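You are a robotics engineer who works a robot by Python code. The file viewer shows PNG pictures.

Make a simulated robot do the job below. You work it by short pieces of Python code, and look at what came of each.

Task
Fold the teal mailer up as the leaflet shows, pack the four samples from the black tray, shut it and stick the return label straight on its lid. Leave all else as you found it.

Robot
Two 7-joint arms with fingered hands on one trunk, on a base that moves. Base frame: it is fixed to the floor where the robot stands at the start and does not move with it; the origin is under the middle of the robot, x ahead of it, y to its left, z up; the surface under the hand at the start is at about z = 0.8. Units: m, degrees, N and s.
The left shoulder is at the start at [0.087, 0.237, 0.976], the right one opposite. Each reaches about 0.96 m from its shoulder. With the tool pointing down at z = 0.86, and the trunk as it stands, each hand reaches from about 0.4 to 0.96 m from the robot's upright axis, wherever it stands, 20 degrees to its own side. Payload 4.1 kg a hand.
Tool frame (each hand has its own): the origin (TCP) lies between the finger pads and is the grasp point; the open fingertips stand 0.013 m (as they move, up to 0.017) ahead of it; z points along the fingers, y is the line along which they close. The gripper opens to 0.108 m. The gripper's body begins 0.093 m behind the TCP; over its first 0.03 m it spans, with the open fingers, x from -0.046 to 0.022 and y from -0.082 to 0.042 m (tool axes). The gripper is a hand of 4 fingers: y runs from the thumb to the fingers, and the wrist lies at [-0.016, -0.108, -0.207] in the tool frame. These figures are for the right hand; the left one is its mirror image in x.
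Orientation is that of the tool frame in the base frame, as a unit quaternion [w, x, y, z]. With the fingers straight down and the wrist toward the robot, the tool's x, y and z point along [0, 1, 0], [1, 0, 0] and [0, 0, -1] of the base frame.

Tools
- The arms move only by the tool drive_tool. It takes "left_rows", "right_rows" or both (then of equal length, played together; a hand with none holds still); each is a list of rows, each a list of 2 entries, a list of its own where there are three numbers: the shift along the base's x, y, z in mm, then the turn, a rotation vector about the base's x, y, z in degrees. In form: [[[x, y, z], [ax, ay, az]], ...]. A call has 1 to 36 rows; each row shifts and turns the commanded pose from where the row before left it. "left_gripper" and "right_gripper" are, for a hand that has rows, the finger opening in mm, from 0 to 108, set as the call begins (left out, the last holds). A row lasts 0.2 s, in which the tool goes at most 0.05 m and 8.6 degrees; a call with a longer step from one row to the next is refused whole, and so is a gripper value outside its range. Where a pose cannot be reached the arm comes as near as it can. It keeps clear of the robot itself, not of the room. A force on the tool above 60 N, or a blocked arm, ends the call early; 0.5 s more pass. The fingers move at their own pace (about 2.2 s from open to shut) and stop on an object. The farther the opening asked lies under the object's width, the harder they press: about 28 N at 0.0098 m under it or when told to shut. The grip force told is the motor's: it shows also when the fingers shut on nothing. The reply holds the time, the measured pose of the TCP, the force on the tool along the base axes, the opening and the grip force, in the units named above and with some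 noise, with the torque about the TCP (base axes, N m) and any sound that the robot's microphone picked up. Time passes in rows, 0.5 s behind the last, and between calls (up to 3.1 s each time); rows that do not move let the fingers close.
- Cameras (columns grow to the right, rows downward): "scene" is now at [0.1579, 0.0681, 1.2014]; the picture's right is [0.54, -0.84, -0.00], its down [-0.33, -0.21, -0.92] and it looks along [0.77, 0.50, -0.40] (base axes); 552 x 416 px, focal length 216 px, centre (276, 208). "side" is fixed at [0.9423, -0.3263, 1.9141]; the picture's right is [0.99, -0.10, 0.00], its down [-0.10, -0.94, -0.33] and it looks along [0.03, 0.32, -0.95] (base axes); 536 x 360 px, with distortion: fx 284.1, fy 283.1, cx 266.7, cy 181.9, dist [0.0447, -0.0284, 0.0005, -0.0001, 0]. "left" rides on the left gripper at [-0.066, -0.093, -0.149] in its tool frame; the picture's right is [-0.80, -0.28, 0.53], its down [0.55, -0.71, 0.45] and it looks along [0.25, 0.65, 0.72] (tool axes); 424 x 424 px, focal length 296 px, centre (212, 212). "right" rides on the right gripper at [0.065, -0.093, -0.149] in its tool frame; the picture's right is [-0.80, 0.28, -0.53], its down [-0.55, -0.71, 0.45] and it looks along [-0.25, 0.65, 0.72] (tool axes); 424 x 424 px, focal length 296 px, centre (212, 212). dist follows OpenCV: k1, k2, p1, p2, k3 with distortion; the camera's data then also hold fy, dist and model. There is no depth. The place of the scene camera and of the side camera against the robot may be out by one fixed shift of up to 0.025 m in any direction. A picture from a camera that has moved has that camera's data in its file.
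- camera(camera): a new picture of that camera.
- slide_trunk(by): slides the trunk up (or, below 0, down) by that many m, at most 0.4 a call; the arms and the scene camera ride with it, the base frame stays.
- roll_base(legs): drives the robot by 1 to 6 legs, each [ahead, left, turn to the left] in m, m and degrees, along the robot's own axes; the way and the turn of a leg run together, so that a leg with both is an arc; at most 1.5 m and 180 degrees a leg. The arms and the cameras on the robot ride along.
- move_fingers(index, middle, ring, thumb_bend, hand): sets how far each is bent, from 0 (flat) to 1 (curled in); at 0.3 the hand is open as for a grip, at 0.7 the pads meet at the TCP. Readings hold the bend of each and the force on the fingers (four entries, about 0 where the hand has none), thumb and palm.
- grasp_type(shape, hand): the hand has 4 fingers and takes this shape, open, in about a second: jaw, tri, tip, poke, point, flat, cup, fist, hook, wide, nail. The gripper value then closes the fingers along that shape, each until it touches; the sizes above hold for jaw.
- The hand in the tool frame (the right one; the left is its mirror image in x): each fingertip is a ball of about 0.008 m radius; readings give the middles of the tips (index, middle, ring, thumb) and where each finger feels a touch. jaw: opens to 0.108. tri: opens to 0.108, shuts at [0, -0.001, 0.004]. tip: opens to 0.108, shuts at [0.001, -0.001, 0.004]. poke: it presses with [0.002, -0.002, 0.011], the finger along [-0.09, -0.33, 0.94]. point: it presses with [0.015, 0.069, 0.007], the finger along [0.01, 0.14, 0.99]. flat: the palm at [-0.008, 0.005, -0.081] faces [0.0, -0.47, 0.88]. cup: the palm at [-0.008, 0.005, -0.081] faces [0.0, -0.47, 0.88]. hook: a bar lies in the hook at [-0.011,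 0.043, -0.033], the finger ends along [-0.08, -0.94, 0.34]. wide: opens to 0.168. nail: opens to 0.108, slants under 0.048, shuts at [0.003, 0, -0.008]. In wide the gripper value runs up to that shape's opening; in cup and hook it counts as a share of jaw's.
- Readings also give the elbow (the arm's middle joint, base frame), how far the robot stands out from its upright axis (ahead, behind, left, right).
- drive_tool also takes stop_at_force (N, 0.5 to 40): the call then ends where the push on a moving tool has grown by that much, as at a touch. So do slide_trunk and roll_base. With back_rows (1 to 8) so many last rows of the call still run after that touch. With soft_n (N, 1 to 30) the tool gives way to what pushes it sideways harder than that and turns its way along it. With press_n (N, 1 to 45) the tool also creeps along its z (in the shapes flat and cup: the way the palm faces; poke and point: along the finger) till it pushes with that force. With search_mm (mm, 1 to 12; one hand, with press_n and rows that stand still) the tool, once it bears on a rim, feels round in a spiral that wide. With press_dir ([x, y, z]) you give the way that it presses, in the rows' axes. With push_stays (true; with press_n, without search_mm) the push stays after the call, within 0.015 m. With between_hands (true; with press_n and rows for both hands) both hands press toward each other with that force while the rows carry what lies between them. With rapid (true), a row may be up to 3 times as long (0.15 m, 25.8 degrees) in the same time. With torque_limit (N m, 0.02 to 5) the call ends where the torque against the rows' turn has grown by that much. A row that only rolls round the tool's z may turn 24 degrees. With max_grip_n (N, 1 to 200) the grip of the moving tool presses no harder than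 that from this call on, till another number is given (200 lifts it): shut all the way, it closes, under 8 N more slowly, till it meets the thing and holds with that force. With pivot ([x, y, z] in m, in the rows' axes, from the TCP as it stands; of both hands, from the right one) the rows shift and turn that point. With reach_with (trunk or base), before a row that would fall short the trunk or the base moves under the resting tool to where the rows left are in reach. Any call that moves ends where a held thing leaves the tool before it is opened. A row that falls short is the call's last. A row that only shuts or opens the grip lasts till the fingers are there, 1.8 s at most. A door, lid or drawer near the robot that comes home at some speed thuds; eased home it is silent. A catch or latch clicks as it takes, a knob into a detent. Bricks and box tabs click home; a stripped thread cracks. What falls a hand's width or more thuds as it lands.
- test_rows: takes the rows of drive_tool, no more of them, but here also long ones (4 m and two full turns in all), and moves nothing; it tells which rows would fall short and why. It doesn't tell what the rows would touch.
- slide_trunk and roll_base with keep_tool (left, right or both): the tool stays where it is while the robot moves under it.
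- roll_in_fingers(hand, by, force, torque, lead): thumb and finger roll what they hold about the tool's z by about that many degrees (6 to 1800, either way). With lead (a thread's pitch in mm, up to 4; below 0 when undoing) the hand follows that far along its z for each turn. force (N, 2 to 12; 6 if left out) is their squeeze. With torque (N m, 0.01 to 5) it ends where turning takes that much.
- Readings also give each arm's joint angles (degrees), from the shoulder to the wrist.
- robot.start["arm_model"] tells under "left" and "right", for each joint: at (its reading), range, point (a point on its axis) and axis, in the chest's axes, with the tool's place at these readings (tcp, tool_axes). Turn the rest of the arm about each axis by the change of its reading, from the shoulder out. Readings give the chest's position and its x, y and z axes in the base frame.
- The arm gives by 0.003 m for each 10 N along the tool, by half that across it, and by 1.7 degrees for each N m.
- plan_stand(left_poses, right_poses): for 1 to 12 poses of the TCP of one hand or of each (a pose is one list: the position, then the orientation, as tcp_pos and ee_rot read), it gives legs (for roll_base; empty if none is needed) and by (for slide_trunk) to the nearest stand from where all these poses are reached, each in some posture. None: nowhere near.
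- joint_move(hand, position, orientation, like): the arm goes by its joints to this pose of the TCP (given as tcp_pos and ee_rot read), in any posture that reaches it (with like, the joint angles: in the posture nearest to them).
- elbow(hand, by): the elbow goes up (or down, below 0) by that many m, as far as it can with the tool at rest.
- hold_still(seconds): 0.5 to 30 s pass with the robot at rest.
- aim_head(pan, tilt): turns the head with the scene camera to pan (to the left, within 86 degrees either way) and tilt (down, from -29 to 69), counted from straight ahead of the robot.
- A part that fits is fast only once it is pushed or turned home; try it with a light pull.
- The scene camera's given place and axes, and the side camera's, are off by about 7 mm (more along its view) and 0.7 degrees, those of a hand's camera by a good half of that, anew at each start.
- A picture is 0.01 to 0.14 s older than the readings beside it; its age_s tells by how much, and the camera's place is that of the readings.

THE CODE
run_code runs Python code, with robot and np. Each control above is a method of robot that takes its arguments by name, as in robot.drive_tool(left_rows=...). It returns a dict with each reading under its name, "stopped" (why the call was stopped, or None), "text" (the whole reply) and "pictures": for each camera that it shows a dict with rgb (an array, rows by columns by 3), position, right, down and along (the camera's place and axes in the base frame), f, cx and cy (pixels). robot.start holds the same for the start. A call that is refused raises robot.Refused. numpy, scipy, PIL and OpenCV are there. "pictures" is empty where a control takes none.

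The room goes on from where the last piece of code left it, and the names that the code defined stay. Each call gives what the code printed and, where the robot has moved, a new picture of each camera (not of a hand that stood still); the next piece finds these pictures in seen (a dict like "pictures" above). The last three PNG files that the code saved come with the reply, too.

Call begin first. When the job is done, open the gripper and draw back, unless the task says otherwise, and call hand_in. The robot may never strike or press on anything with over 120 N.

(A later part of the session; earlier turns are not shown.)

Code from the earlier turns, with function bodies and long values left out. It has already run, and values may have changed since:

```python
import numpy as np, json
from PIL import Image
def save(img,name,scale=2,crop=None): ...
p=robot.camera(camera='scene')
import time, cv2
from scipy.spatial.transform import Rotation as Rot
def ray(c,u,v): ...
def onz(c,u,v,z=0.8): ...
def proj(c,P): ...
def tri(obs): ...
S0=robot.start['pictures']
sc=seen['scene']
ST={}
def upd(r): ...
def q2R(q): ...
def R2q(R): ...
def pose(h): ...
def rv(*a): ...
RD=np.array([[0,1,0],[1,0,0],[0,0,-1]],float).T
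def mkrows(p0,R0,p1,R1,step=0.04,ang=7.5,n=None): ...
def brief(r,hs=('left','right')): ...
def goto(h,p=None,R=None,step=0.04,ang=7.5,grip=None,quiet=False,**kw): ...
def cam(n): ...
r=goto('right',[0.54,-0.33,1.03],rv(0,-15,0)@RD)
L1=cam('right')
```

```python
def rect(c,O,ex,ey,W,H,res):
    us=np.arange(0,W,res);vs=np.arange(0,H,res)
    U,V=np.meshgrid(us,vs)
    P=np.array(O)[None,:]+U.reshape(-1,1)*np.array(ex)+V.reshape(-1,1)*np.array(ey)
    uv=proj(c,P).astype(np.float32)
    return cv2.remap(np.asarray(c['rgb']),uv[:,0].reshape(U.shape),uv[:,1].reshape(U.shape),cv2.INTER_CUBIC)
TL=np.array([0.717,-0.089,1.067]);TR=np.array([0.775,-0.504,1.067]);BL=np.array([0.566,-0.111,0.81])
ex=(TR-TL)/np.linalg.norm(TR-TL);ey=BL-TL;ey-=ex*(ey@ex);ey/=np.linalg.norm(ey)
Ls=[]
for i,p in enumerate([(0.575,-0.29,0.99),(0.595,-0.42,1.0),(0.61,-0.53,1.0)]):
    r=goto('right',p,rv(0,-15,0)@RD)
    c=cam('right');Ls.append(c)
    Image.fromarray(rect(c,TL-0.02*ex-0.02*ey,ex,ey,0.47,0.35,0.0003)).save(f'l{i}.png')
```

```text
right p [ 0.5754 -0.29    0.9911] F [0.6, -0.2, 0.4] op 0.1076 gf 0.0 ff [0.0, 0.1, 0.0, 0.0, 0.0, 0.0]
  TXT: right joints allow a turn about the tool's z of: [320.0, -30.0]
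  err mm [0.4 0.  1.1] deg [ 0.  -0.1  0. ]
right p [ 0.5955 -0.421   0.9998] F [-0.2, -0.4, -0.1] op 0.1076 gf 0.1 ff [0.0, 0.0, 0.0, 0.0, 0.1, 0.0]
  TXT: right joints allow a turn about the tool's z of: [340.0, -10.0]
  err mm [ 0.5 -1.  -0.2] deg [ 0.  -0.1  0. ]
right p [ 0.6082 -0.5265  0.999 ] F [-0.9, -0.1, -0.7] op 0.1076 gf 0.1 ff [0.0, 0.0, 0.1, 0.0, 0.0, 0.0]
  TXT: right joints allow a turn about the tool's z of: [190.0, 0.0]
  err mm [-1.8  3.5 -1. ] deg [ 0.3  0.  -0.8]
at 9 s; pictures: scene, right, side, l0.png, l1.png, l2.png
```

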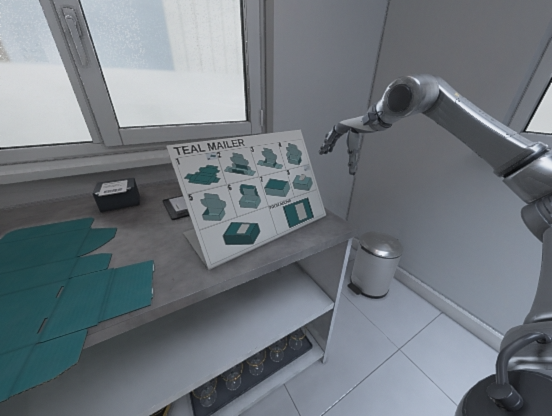

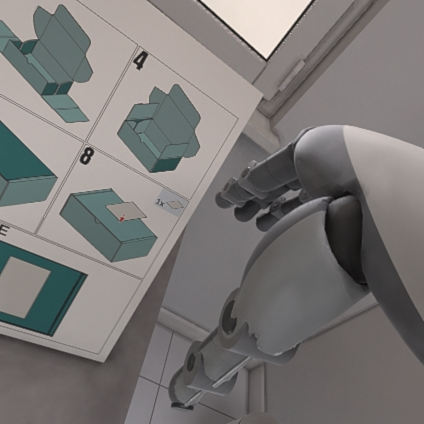

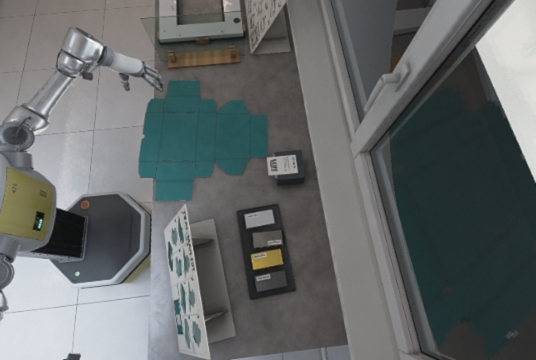

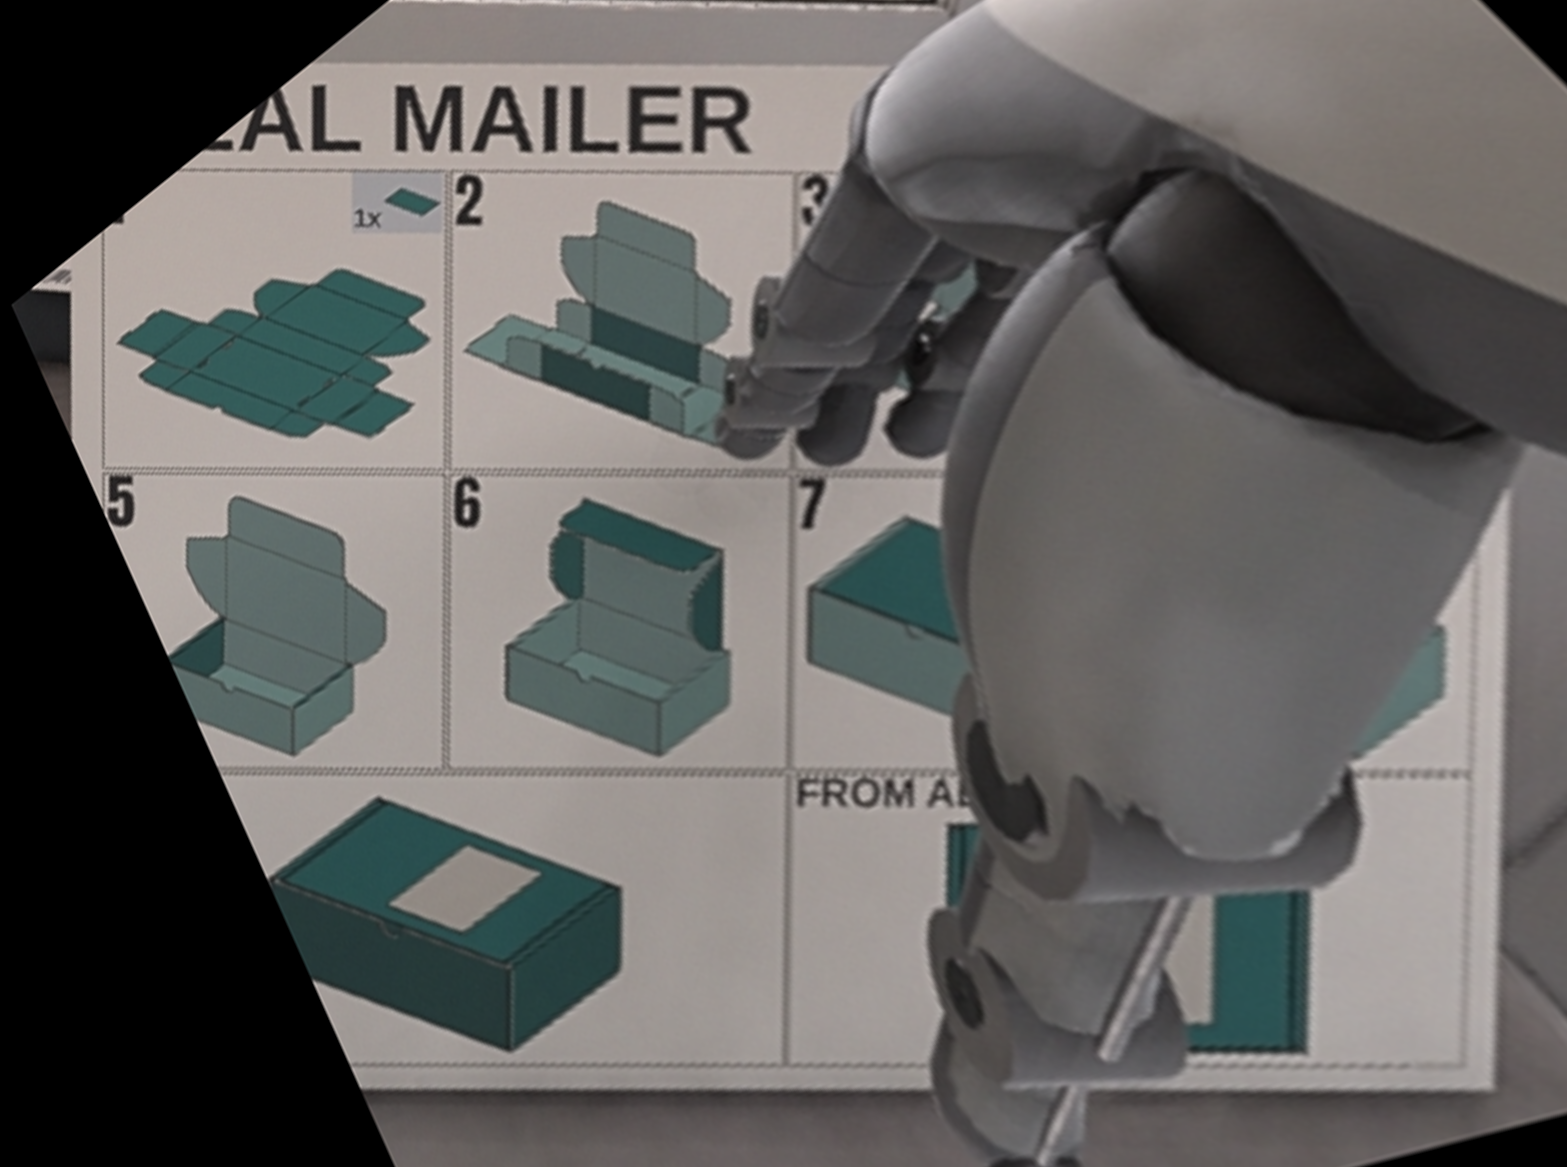

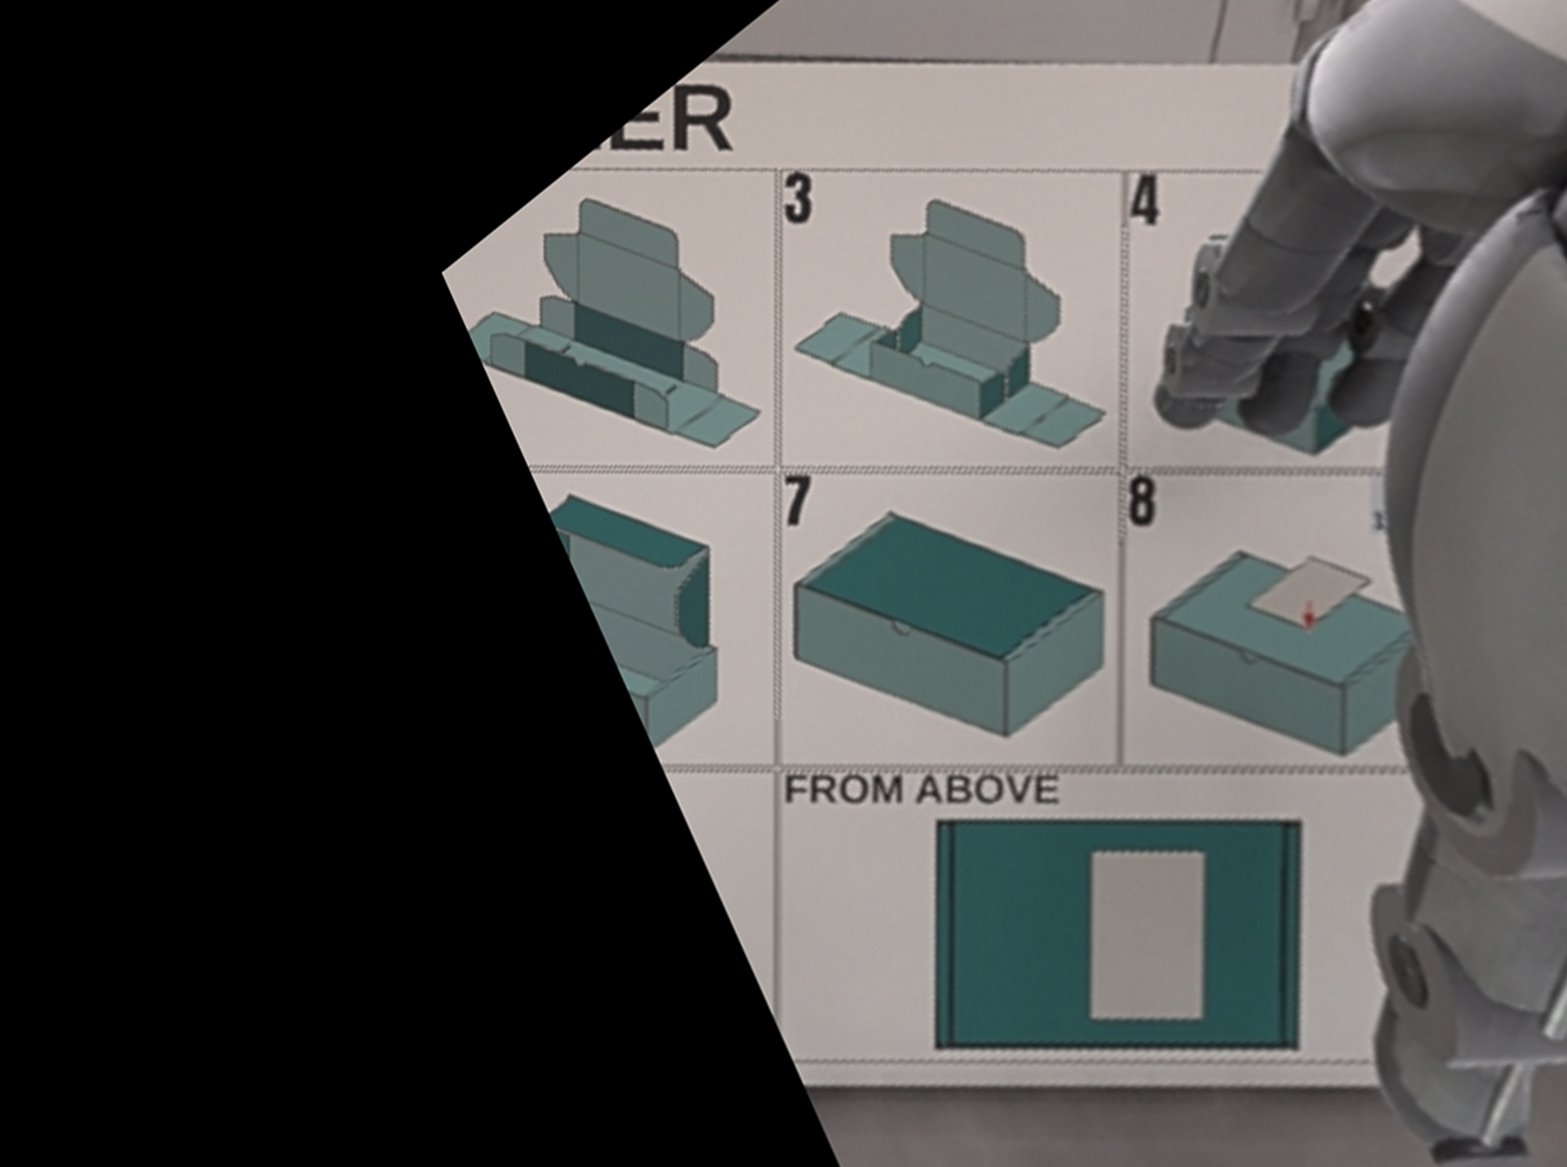

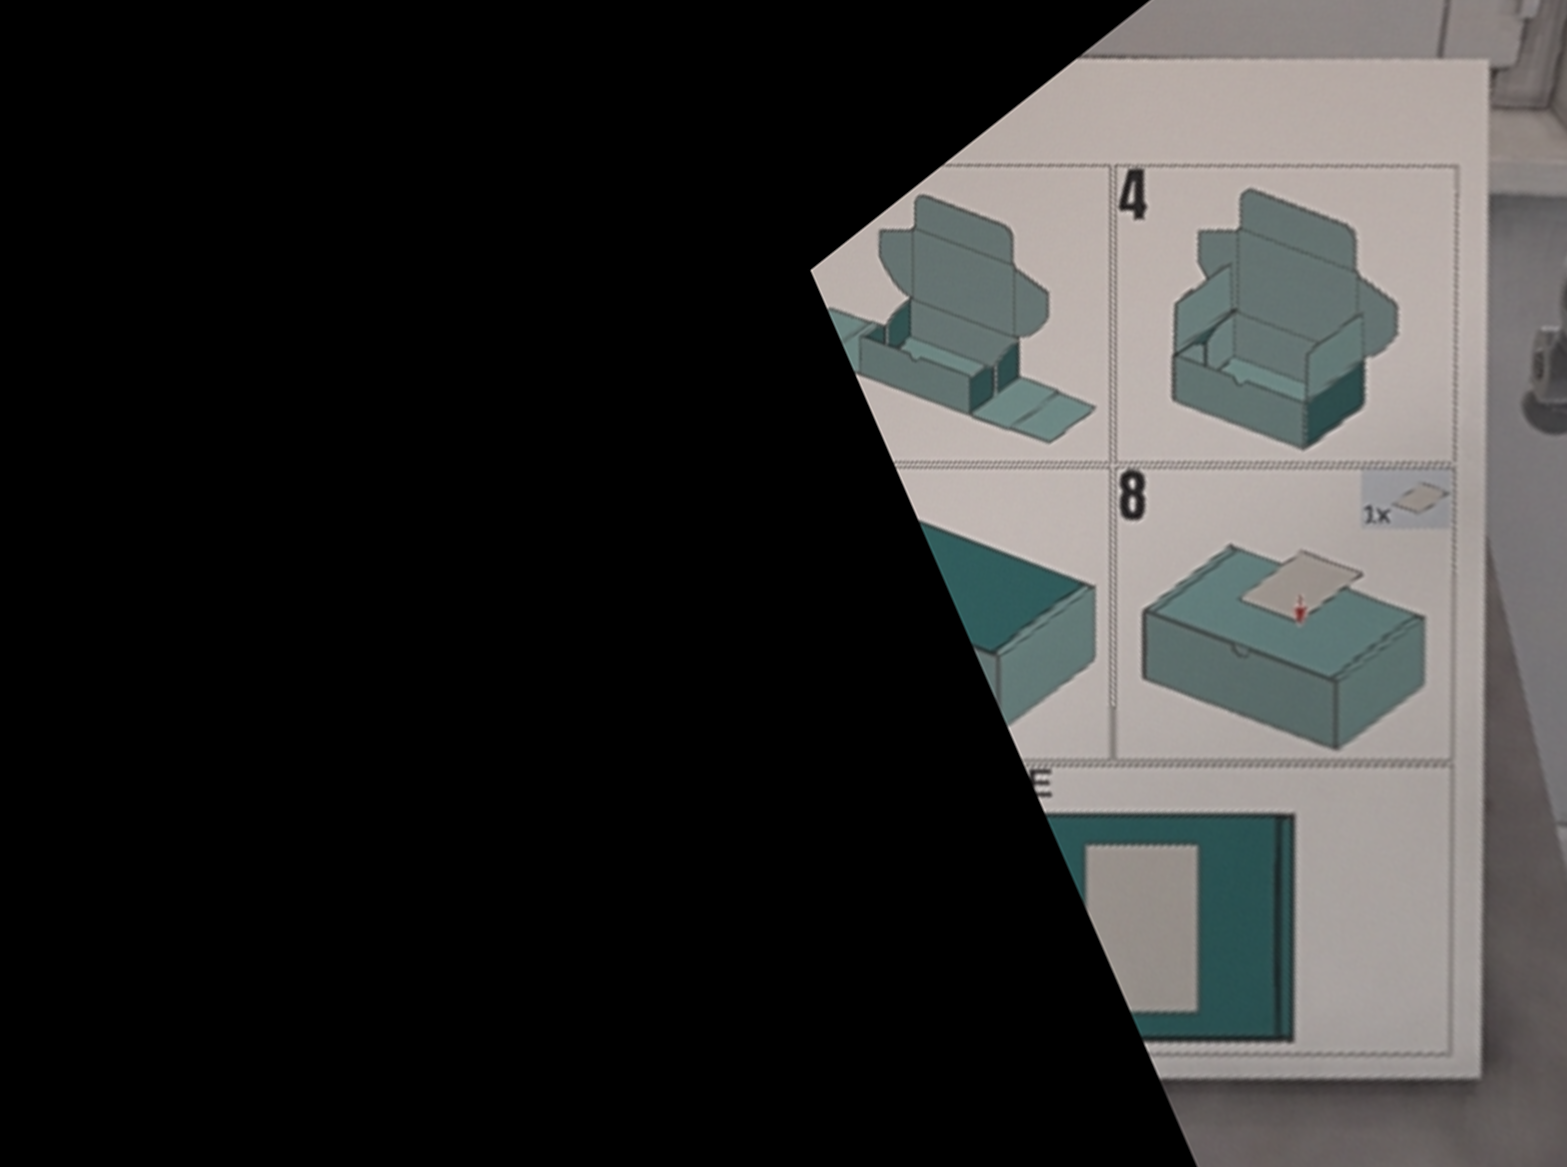

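```python
r=goto('right',(0.48,-0.3,1.05),RD)
r=goto('left',(0.48,0.25,1.05),RD)
r=upd(robot.slide_trunk(by=0.2));brief(r)
r=upd(robot.aim_head(pan=35,tilt=40))
r=goto('left',(0.46,0.15,1.25),RD)
print(r['text'])
C1=cam('scene');save(C1,'a.png',3)
```

```text
right p [ 0.4818 -0.3001  1.0512] F [0.4, -0.6, 0.4] op 0.1076 gf 0.0 ff [0.0, 0.0, 0.1, 0.0, 0.0, 0.1]
  TXT: right joints allow a turn about the tool's z of: [150.0, -30.0]
  err mm [ 1.8 -0.1  1.2] deg [0.1 0.2 1. ]
left p [0.4781 0.2478 1.0514] F [-0.1, 0.4, 0.5] op 0.1075 gf 0.1 ff [0.0, 0.0, 0.0, 0.0, 0.0, 0.0]
  TXT: left joints allow a turn about the tool's z of: [220.0, -140.0]
  err mm [-1.9 -2.2  1.4] deg [-0.2  0.2  0.2]
left p [0.4796 0.2483 1.2499] F [0.4, 0.2, 0.5] op 0.1075 gf 0.1 ff [0.0, 0.1, 0.0, 0.0, 0.0, 0.0]
right p [ 0.4827 -0.2999  1.2501] F [-0.9, -0.5, -0.2] op 0.1076 gf 0.0 ff [0.1, 0.0, 0.1, 0.0, 0.0, 0.1]
left p [0.459  0.1462 1.2495] F [0.2, -0.3, 0.0] op 0.1075 gf 0.0 ff [0.0, 0.0, 0.1, 0.1, 0.0, 0.0]
  TXT: left joints allow a turn about the tool's z of: [240.0, -130.0]
  err mm [-1.  -3.8 -0.5] deg [ 0.2 -0.2  0.2]
time: 19.3
left_tcp_pos: [0.459, 0.1462, 1.2495]
left_ee_rot: [0.0, 0.706, 0.708, 0.002]
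left_contact_force: [0.2, -0.3, 0.0]
left_torque: [-0.03, 0.02, 0.0]
left_opening: 0.1075
left_gripper_force: 0.0
left_shape: jaw
left_bend: [0.3, 0.3, 0.3, 0.3]
left_finger forces: [0.0, 0.0, 0.1, 0.1, 0.0, 0.0]
left_fingertips: [[-0.0096, 0.0604, 0.0036], [0.01, 0.063, 0.0042], [0.0281, 0.0614, -0.0005], [0.0073, -0.0608, 0.0018]]
left_joint angles: [102.8, 70.7, -47.7, 139.8, 98.1, -101.7, 93.2]
left_elbow: [0.3276, 0.487, 1.3555]
right_tcp_pos: [0.4824, -0.2996, 1.2508]
right_ee_rot: [-0.003, 0.701, 0.713, 0.0]
right_contact_force: [0.0, 0.5, -0.2]
right_torque: [-0.02, -0.03, -0.01]
right_opening: 0.1076
right_gripper_force: 0.1
right_shape: jaw
right_bend: [0.3, 0.3, 0.3, 0.3]
right_finger forces: [0.1, 0.0, 0.0, 0.0, 0.0, 0.1]
right_fingertips: [[0.0089, 0.0615, 0.0031], [-0.0097, 0.0613, 0.003], [-0.0276, 0.0622, -0.0001], [-0.0062, -0.0607, 0.0019]]
right_joint angles: [77.4, 85.8, -26.9, 111.5, -88.4, 100.9, -135.4]
right_elbow: [0.2472, -0.5715, 1.2827]
left joints allow a turn about the tool's z of: [240.0, -130.0]
trunk travel left (down, up): [-0.675, 0.265]
robot x, y, heading: [0.0019, -0.0043, 0.1]
stands out: [0.564, 0.289, 0.565, 0.649]
chest position: [0.0043, 0.0002, 1.1704]
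chest axes: [[1.0, 0.0001, -0.0032], [-0.0001, 1.0, 0.0002], [0.0032, -0.0002, 1.0]]
head pan, tilt: [34.9, 40.1]
at 19 s; pictures: scene, right, left, side, a.png
```

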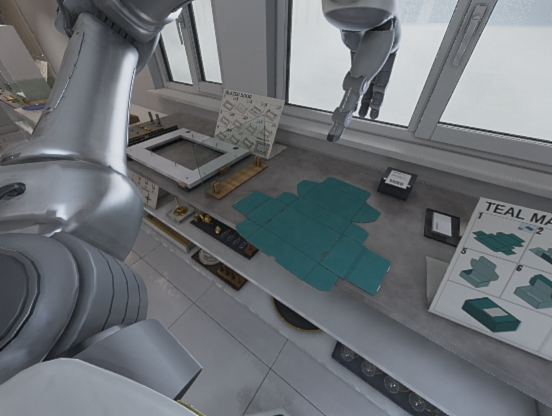

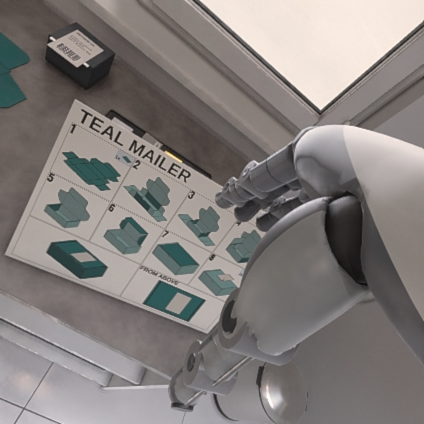

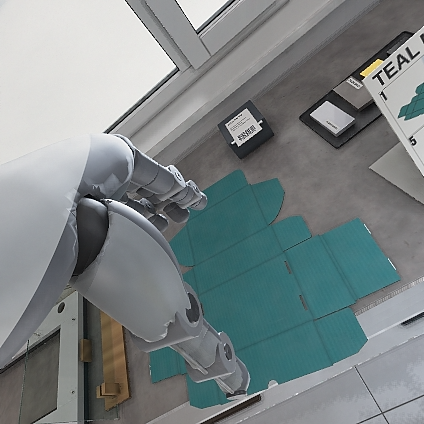

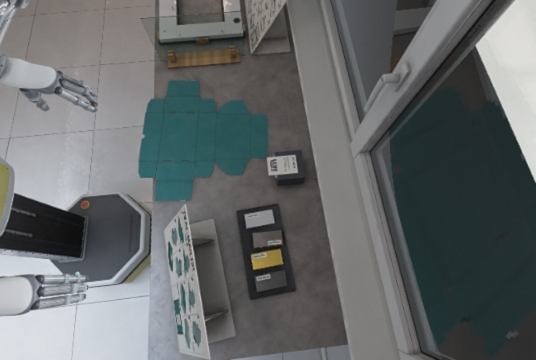

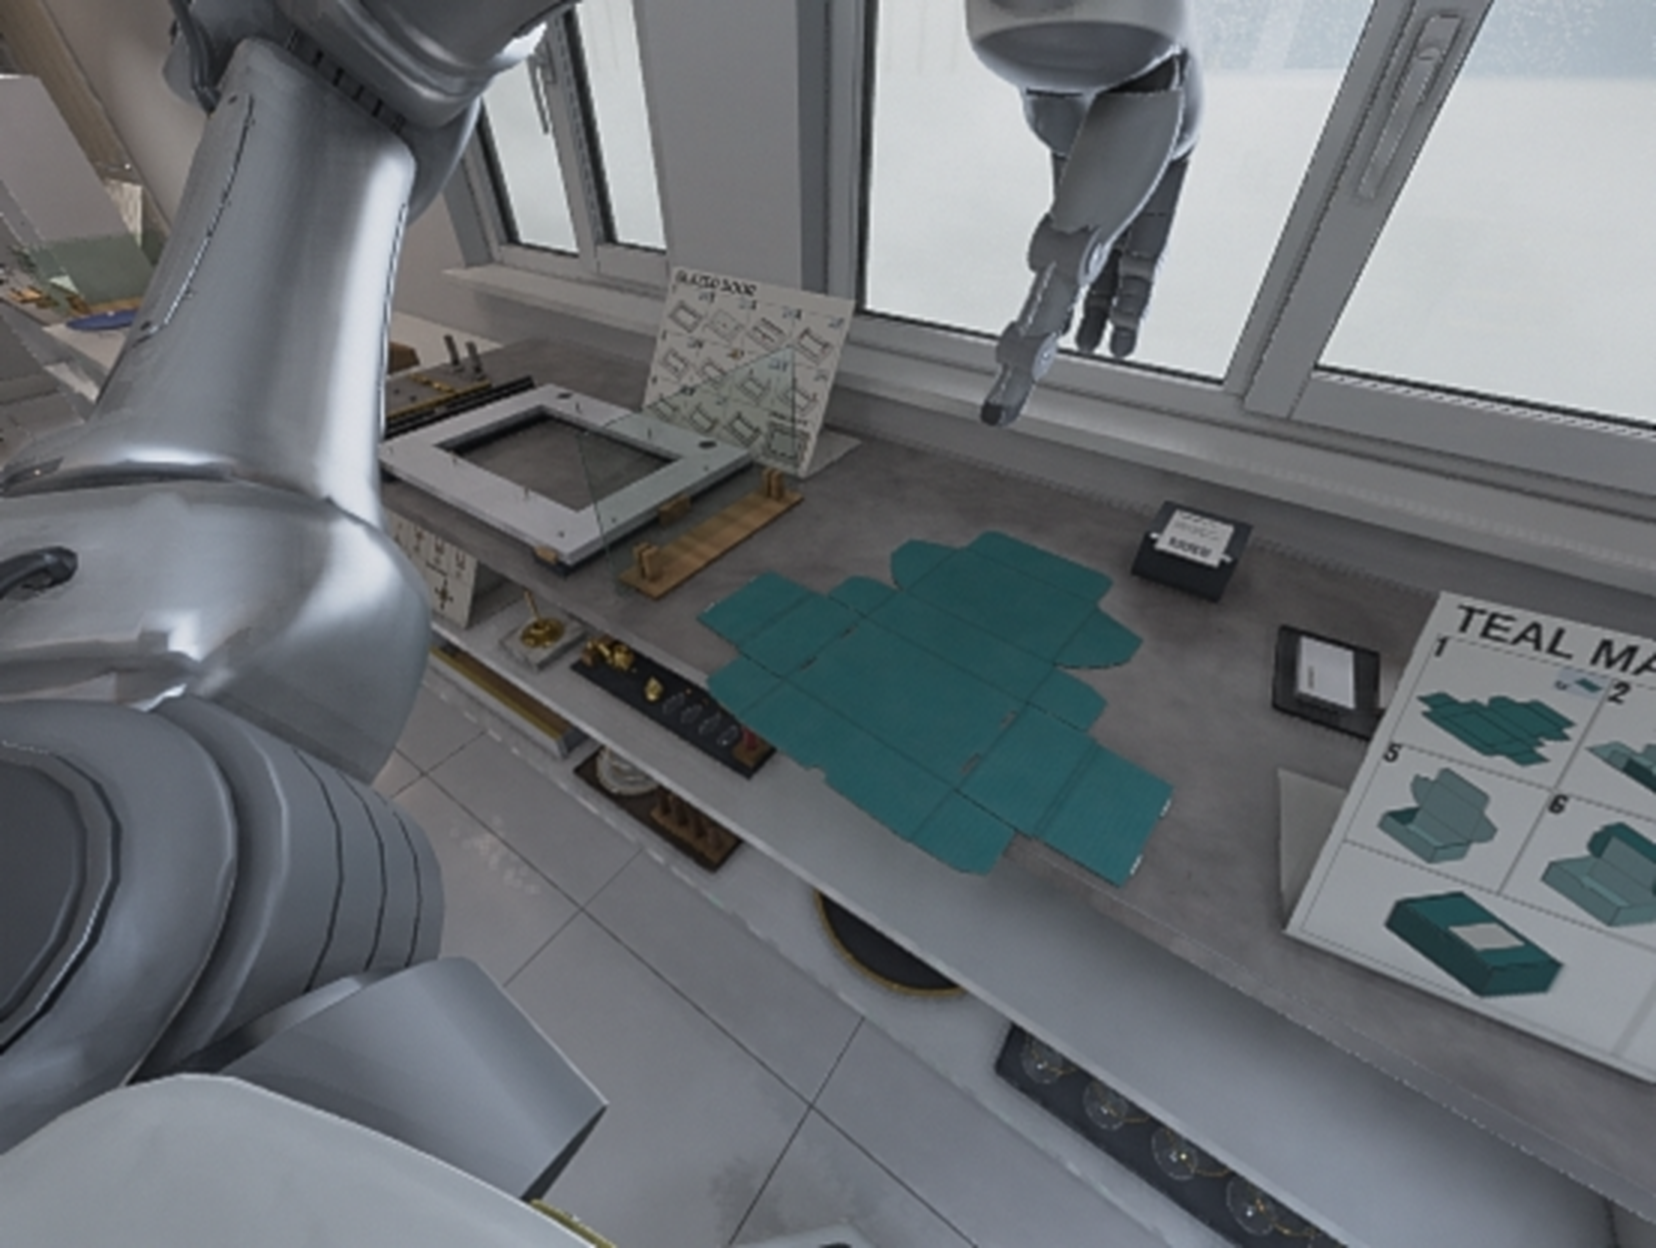

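```python
sd=S0['side']
print('glass top near',tri([(C1,578/3,436/3),(sd,120+82/4,73/4)]))
print('glass top far',tri([(C1,792/3,346/3),(sd,120+497/4,43/4)]))
print('rack near',tri([(C1,657/3,597/3),(sd,120+192/4,272/4)]))
print('rack far',tri([(C1,803/3,499/3),(sd,120+481/4,249/4)]))
r=upd(robot.roll_base(legs=[[0.0,0.29,0]]));print(r['text'])
r=upd(robot.aim_head(pan=0,tilt=45))
```

```text
glass top near (array([0.5541, 0.6949, 1.058 ]), [array([-0.1, -0.1]), array([0. , 0.1])])
glass top far (array([0.9606, 0.7009, 1.0523]), [array([-0.1, -0. ]), array([0. , 0.1])])
rack near (array([0.5839, 0.6557, 0.8255]), [array([-0., -0.]), array([-0.,  0.])])
rack far (array([0.9206, 0.6586, 0.8207]), [array([-0.1, -0.1]), array([0. , 0.2])])
time: 21.8
left_tcp_pos: [0.4575, 0.4397, 1.2487]
left_ee_rot: [0.001, 0.705, 0.71, 0.002]
left_contact_force: [0.2, 0.5, 0.0]
left_torque: [0.01, -0.03, 0.0]
left_opening: 0.1075
left_gripper_force: 0.0
left_shape: jaw
left_bend: [0.3, 0.3, 0.3, 0.3]
left_finger forces: [0.0, 0.0, 0.1, 0.1, 0.0, 0.1]
left_fingertips: [[-0.0096, 0.0604, 0.0036], [0.01, 0.063, 0.0042], [0.0281, 0.0614, -0.0005], [0.0073, -0.0608, 0.0018]]
left_joint angles: [102.6, 70.8, -47.6, 139.8, 98.0, -101.6, 93.1]
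left_elbow: [0.3212, 0.7806, 1.3554]
right_tcp_pos: [0.4818, -0.0081, 1.2516]
right_ee_rot: [-0.003, 0.699, 0.715, 0.0]
right_contact_force: [0.6, 0.3, 0.4]
right_torque: [0.01, 0.02, -0.01]
right_opening: 0.1076
right_gripper_force: 0.1
right_shape: jaw
right_bend: [0.3, 0.3, 0.3, 0.3]
right_finger forces: [0.1, 0.1, 0.0, 0.0, 0.0, 0.0]
right_fingertips: [[0.0089, 0.0615, 0.0031], [-0.0097, 0.0613, 0.003], [-0.0276, 0.0622, -0.0001], [-0.0062, -0.0607, 0.0019]]
right_joint angles: [77.5, 85.7, -27.0, 111.5, -88.5, 100.9, -135.3]
right_elbow: [0.2494, -0.2769, 1.2811]
trunk travel left (down, up): [-0.677, 0.263]
robot x, y, heading: [-0.002, 0.2877, 0.4]
stands out: [0.564, 0.289, 0.566, 0.648]
chest position: [0.0016, 0.2892, 1.1692]
chest axes: [[1.0, 0.0059, -0.0032], [-0.006, 1.0, -0.0003], [0.0032, 0.0003, 1.0]]
head pan, tilt: [34.9, 40.1]
at 23 s; pictures: scene, right, left, side
```

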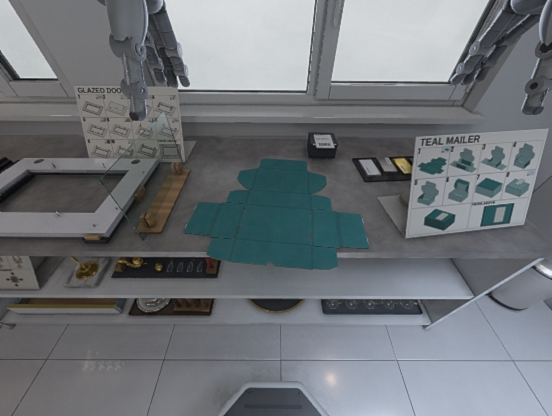

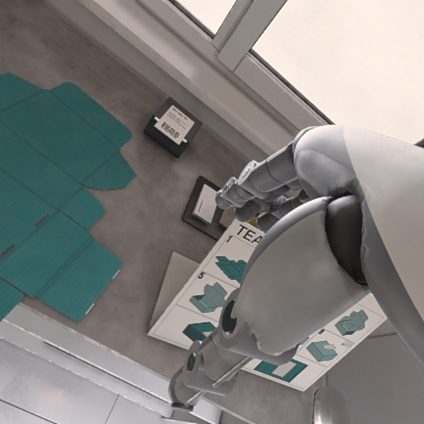

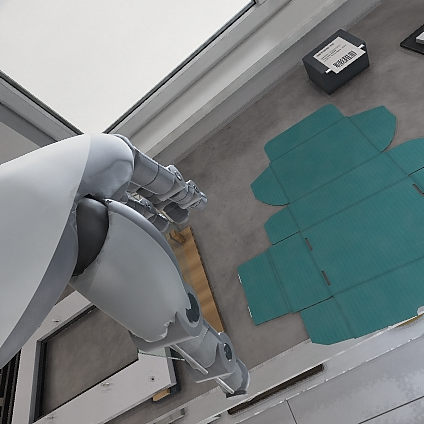

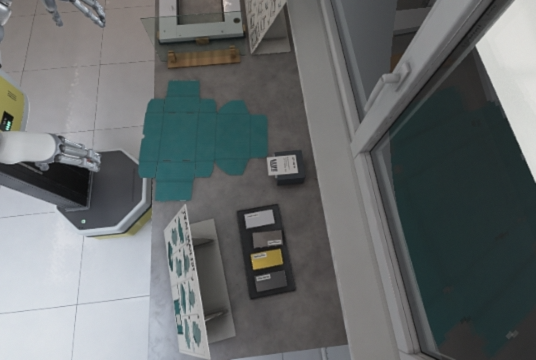

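```python
AM=robot.start['arm_model']
def chest():
    return np.array(ST['chest position'],float),np.array(ST['chest axes'],float)
def fk(h,q,full=False,ch=None):
    m=AM[h];R=np.eye(3);t=np.zeros(3);pts=[];axs=[]
    for i in range(7):
        a=np.array(m['axis'][i]);a/=np.linalg.norm(a);p=np.array(m['point'][i])
        pts.append(R@p+t);axs.append(R@a)
        Ri=Rot.from_rotvec(a*np.radians(q[i]-m['at'][i])).as_matrix()
        t=t+R@(p-Ri@p);R=R@Ri
    P=R@np.array(m['tcp'])+t;Rt=R@np.array(m['tool_axes']).T
    c,A=ch if ch is not None else chest()
    if full: return c+A@P,A@Rt,(c+np.array(pts)@A.T),np.array(axs)@A.T
    return c+A@P,A@Rt
for h in('left','right'):
    P,R,pts,ax=fk(h,ST[h+'_joint angles'],True);print(P,ST[h+'_tcp_pos'],pts[3],ST[h+'_elbow']);print(np.degrees(Rot.from_matrix(R@pose(h)[1].T).as_rotvec()))
V=[]
r=goto('right',(0.58,0.10,1.03),RD);V.append(cam('right'))
r=goto('left',(0.58,0.47,1.03),RD);V.append(cam('left'))
print(ST['left_elbow'],ST['left_joint angles'],ST['right_joint angles'])
def top(c,z=0.812,x0=0.42,x1=1.12,y0=-0.08,y1=0.68,res=0.0005,grid=True):
    im=rect(c,(x1,y1,z),(0,-1,0),(-1,0,0),y1-y0,x1-x0,res).copy()
    if grid:
        for x in np.arange(np.ceil(x0*20)/20,x1,0.05):
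            v=int((x1-x)/res);cv2.line(im,(0,v),(12,v),(255,255,0),1);cv2.putText(im,f'{x:.2f}',(14,v+4),0,0.4,(255,255,0),1)
            for y in np.arange(np.ceil(y0*20)/20,y1,0.05):
                cv2.drawMarker(im,(int((y1-y)/res),v),(255,255,0),0,5,1)
        for y in np.arange(np.ceil(y0*20)/20,y1,0.05):
            u=int((y1-y)/res);cv2.putText(im,f'{y:.2f}',(u-14,14),0,0.4,(255,255,0),1)
    return im
for i,c in enumerate(V): Image.fromarray(top(c)).save(f't{i}.png')
```

```text
[0.4535 0.4328 1.2535] [0.4574, 0.438, 1.2492] [0.325  0.7765 1.3556] [0.3205, 0.7827, 1.3546]
[ 0.0394 -0.5148 -0.6459]
[ 0.4728 -0.0144  1.2561] [0.4807, -0.0084, 1.2512] [ 0.2402 -0.285   1.2856] [0.2494, -0.2769, 1.2811]
[-0.0667 -0.6735 -0.6966]
right p [0.5839 0.1024 1.0281] F [-0.2, 0.9, -1.4] op 0.1076 gf 0.0 ff [0.1, 0.0, 0.1, 0.0, 0.1, 0.0]
  TXT: right joints allow a turn about the tool's z of: [320.0, -40.0]
  err mm [ 3.9  2.4 -1.9] deg [-0.1 -0.1  0.3]
left p [0.5775 0.472  1.028 ] F [-0.4, 0.3, 0.4] op 0.1079 gf 0.1 ff [0.0, 0.0, 0.0, 0.0, 0.1, 0.1]
  TXT: left joints allow a turn about the tool's z of: [250.0, -90.0]
  err mm [-2.5  2.  -2. ] deg [ 0.3  0.3 -0.2]
[0.3451, 0.8065, 1.2051] [74.2, 67.6, -65.1, 135.8, 57.1, -85.2, 85.2] [67.4, 63.6, -44.0, 115.5, -117.8, 89.7, -119.5]
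at 27 s; pictures: scene, right, left, side, t0.png, t1.png
```

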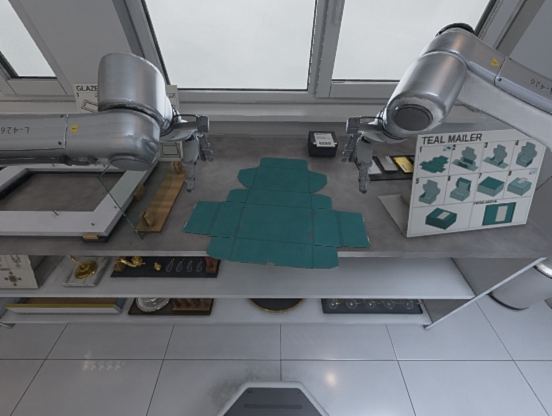

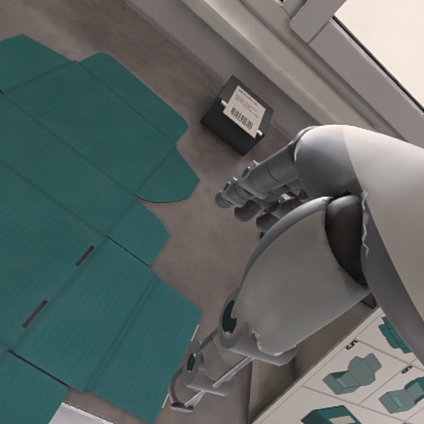

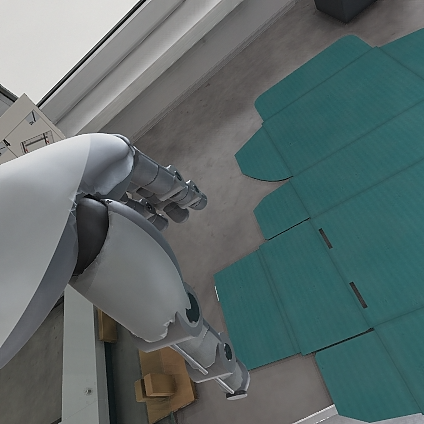

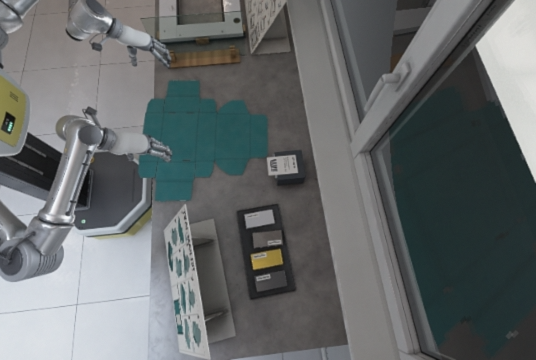

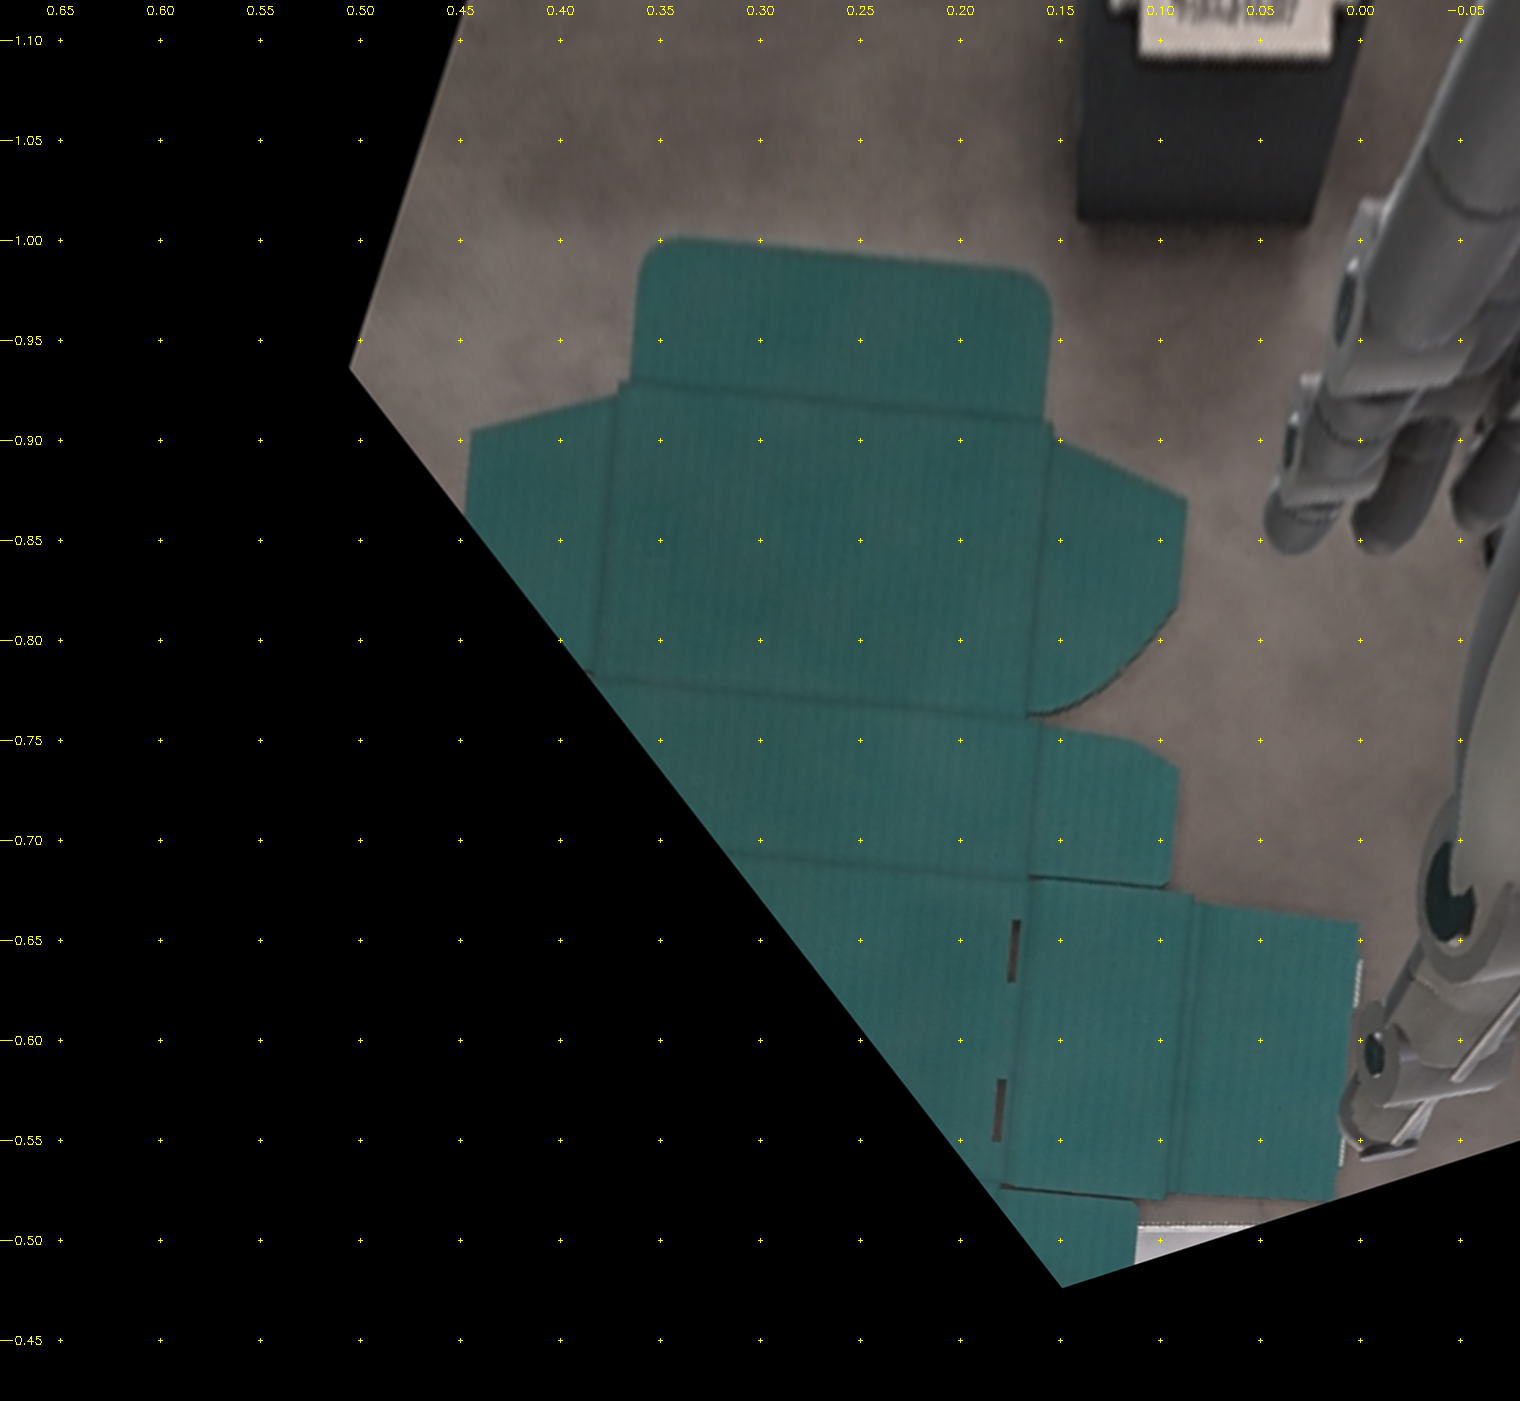

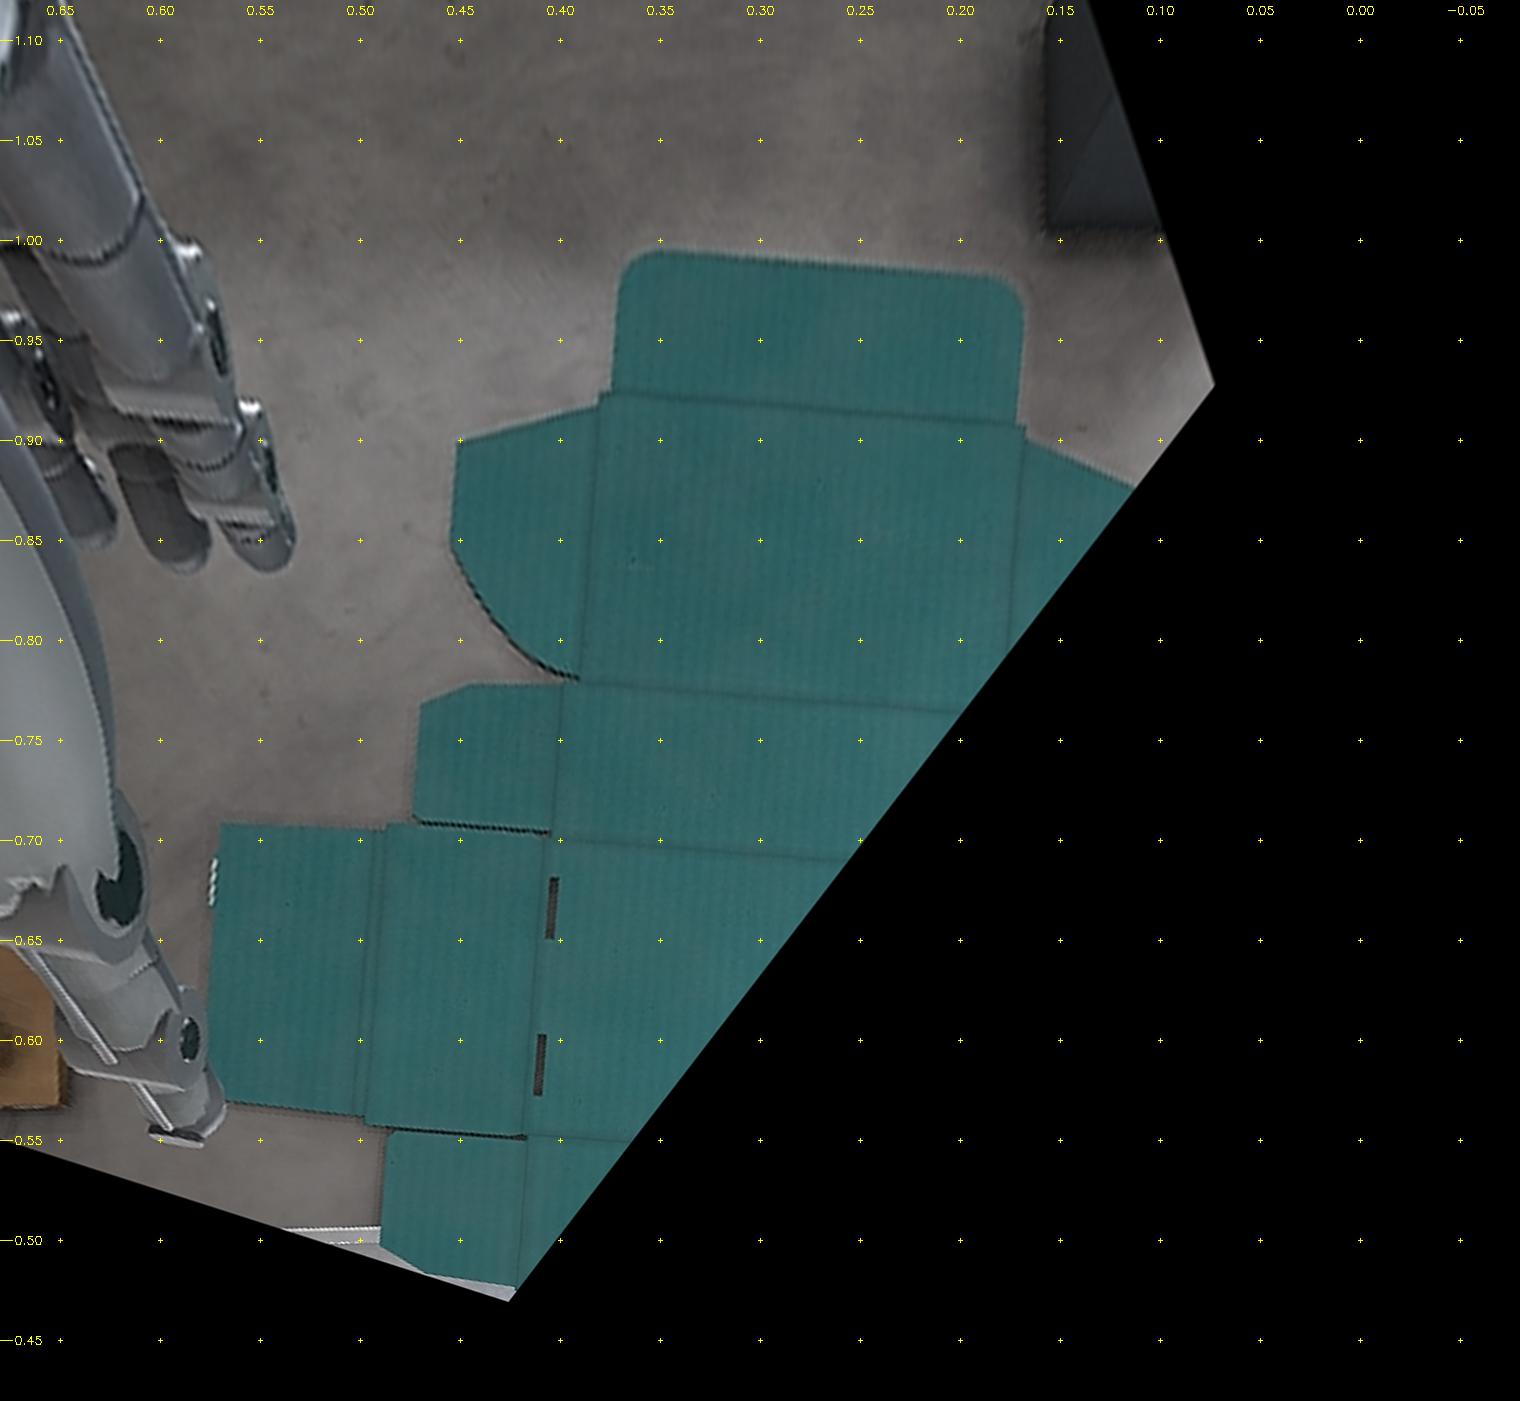

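```python
def chest():
    return np.array(ST['chest position'],float),np.array(ST['chest axes'],float).T
for h in('left','right'):
    P,R,pts,ax=fk(h,ST[h+'_joint angles'],True);print(P-ST[h+'_tcp_pos'],pts[3]-ST[h+'_elbow'],np.degrees(Rot.from_matrix(R@pose(h)[1].T).as_rotvec()))
CT={'right':(np.array([0.065,-0.093,-0.149]),np.array([[-0.80,0.28,-0.53],[-0.55,-0.71,0.45],[-0.25,0.65,0.72]]).T),
    'left':(np.array([-0.066,-0.093,-0.149]),np.array([[-0.80,-0.28,0.53],[0.55,-0.71,0.45],[0.25,0.65,0.72]]).T)}
def viewpose(h,R,target,dist,px):
    t,Rc=CT[h];d=R@Rc@np.array([(px[0]-212)/296,(px[1]-212)/296,1]);d/=np.linalg.norm(d)
    return np.array(target)-d*dist-R@t
T0=(0.615,0.29,0.8)
plans={}
for h,sg in(('right',1),('left',-1)):
    L=[]
    for (yaw,pit,roll,dist,px) in [(0,0,0,0.45,(100,230)),(25,0,0,0.42,(110,200)),(50,0,0,0.42,(110,200)),(25,-20,0,0.45,(100,260)),(0,10,15,0.42,(110,200)),(-15,0,0,0.5,(100,250))]:
        R=rv(0,0,yaw*sg)@rv(roll*sg,0,0)@rv(0,pit,0)@RD
        p=viewpose(h,R,T0,dist,px if sg>0 else (424-px[0],px[1]));L.append((p,R));print(h,p)
    plans[h]=L
```

```text
[-0.0013 -0.0014  0.0037] [ 0.0022 -0.0014 -0.0003] [-0.0668 -0.2052  0.0531]
[-0.0026 -0.0028  0.0031] [ 0.0016 -0.0019 -0.0015] [ 0.0255 -0.2651 -0.0365]
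right [0.4978 0.2169 1.0488]
right [0.5257 0.1557 1.0014]
right [0.5908 0.1305 1.0014]
right [0.4816 0.1728 1.0188]
right [0.5143 0.1513 0.993 ]
right [0.4873 0.2655 1.1047]
left [0.4978 0.3641 1.0488]
left [0.5261 0.4253 1.0014]
left [0.5916 0.4501 1.0014]
left [0.4821 0.4081 1.0188]
left [0.5143 0.4296 0.9927]
left [0.487  0.3154 1.1047]
at 27 s; pictures: none, as the robot has not moved
```

```python
CAL={'right':[],'left':[]}
goto('left',(0.5,0.56,1.15),RD,quiet=True)
for p,R in plans['right']:
    r=goto('right',p,R,quiet=True)
    if r['stopped']: print(r['stopped']);break
    upd(robot.hold_still(seconds=0.5))
    CAL['right'].append(cam('right'));print(pose('right')[0]-p)
goto('right',(0.5,0.02,1.15),RD,quiet=True)
for p,R in plans['left']:
    r=goto('left',p,R,quiet=True)
    if r['stopped']: print(r['stopped']);break
    upd(robot.hold_still(seconds=0.5))
    CAL['left'].append(cam('left'));print(pose('left')[0]-p,ST['left_elbow'])
goto('left',(0.5,0.56,1.15),RD,quiet=True)
for h in CAL:
    a=[c['rgb'] for c in CAL[h]]
    save(np.vstack([np.hstack(a[:3]),np.hstack(a[3:6])]),h+'.png',1.3)
SC0=[cam('scene') for _ in range(3)];SD0=[cam('side') for _ in range(3)]
```

```text
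[-0.0037 -0.0014  0.0008]
[ 0.0003 -0.0003 -0.0006]
[-0.0094  0.0033  0.0022]
[-0.      0.0017 -0.0008]
[ 0.001  -0.0023  0.001 ]
[-0.0007  0.0018 -0.0014]
[0.0055 0.151  0.08  ] [0.3412, 0.8075, 1.1337]
[-0.0016 -0.0002  0.0027] [0.3456, 0.7771, 1.0486]
[ 0.0019  0.0019 -0.0026] [0.3394, 0.7916, 1.0647]
[ 0.0207  0.008  -0.0034] [0.2972, 0.7665, 1.3961]
[ 0.0014 -0.0008  0.0008] [0.3111, 0.7556, 1.398]
[ 0.0015  0.0008 -0.0002] [0.2967, 0.5728, 1.5123]
at 59 s; pictures: scene, right, left, side, right.png, left.png
```

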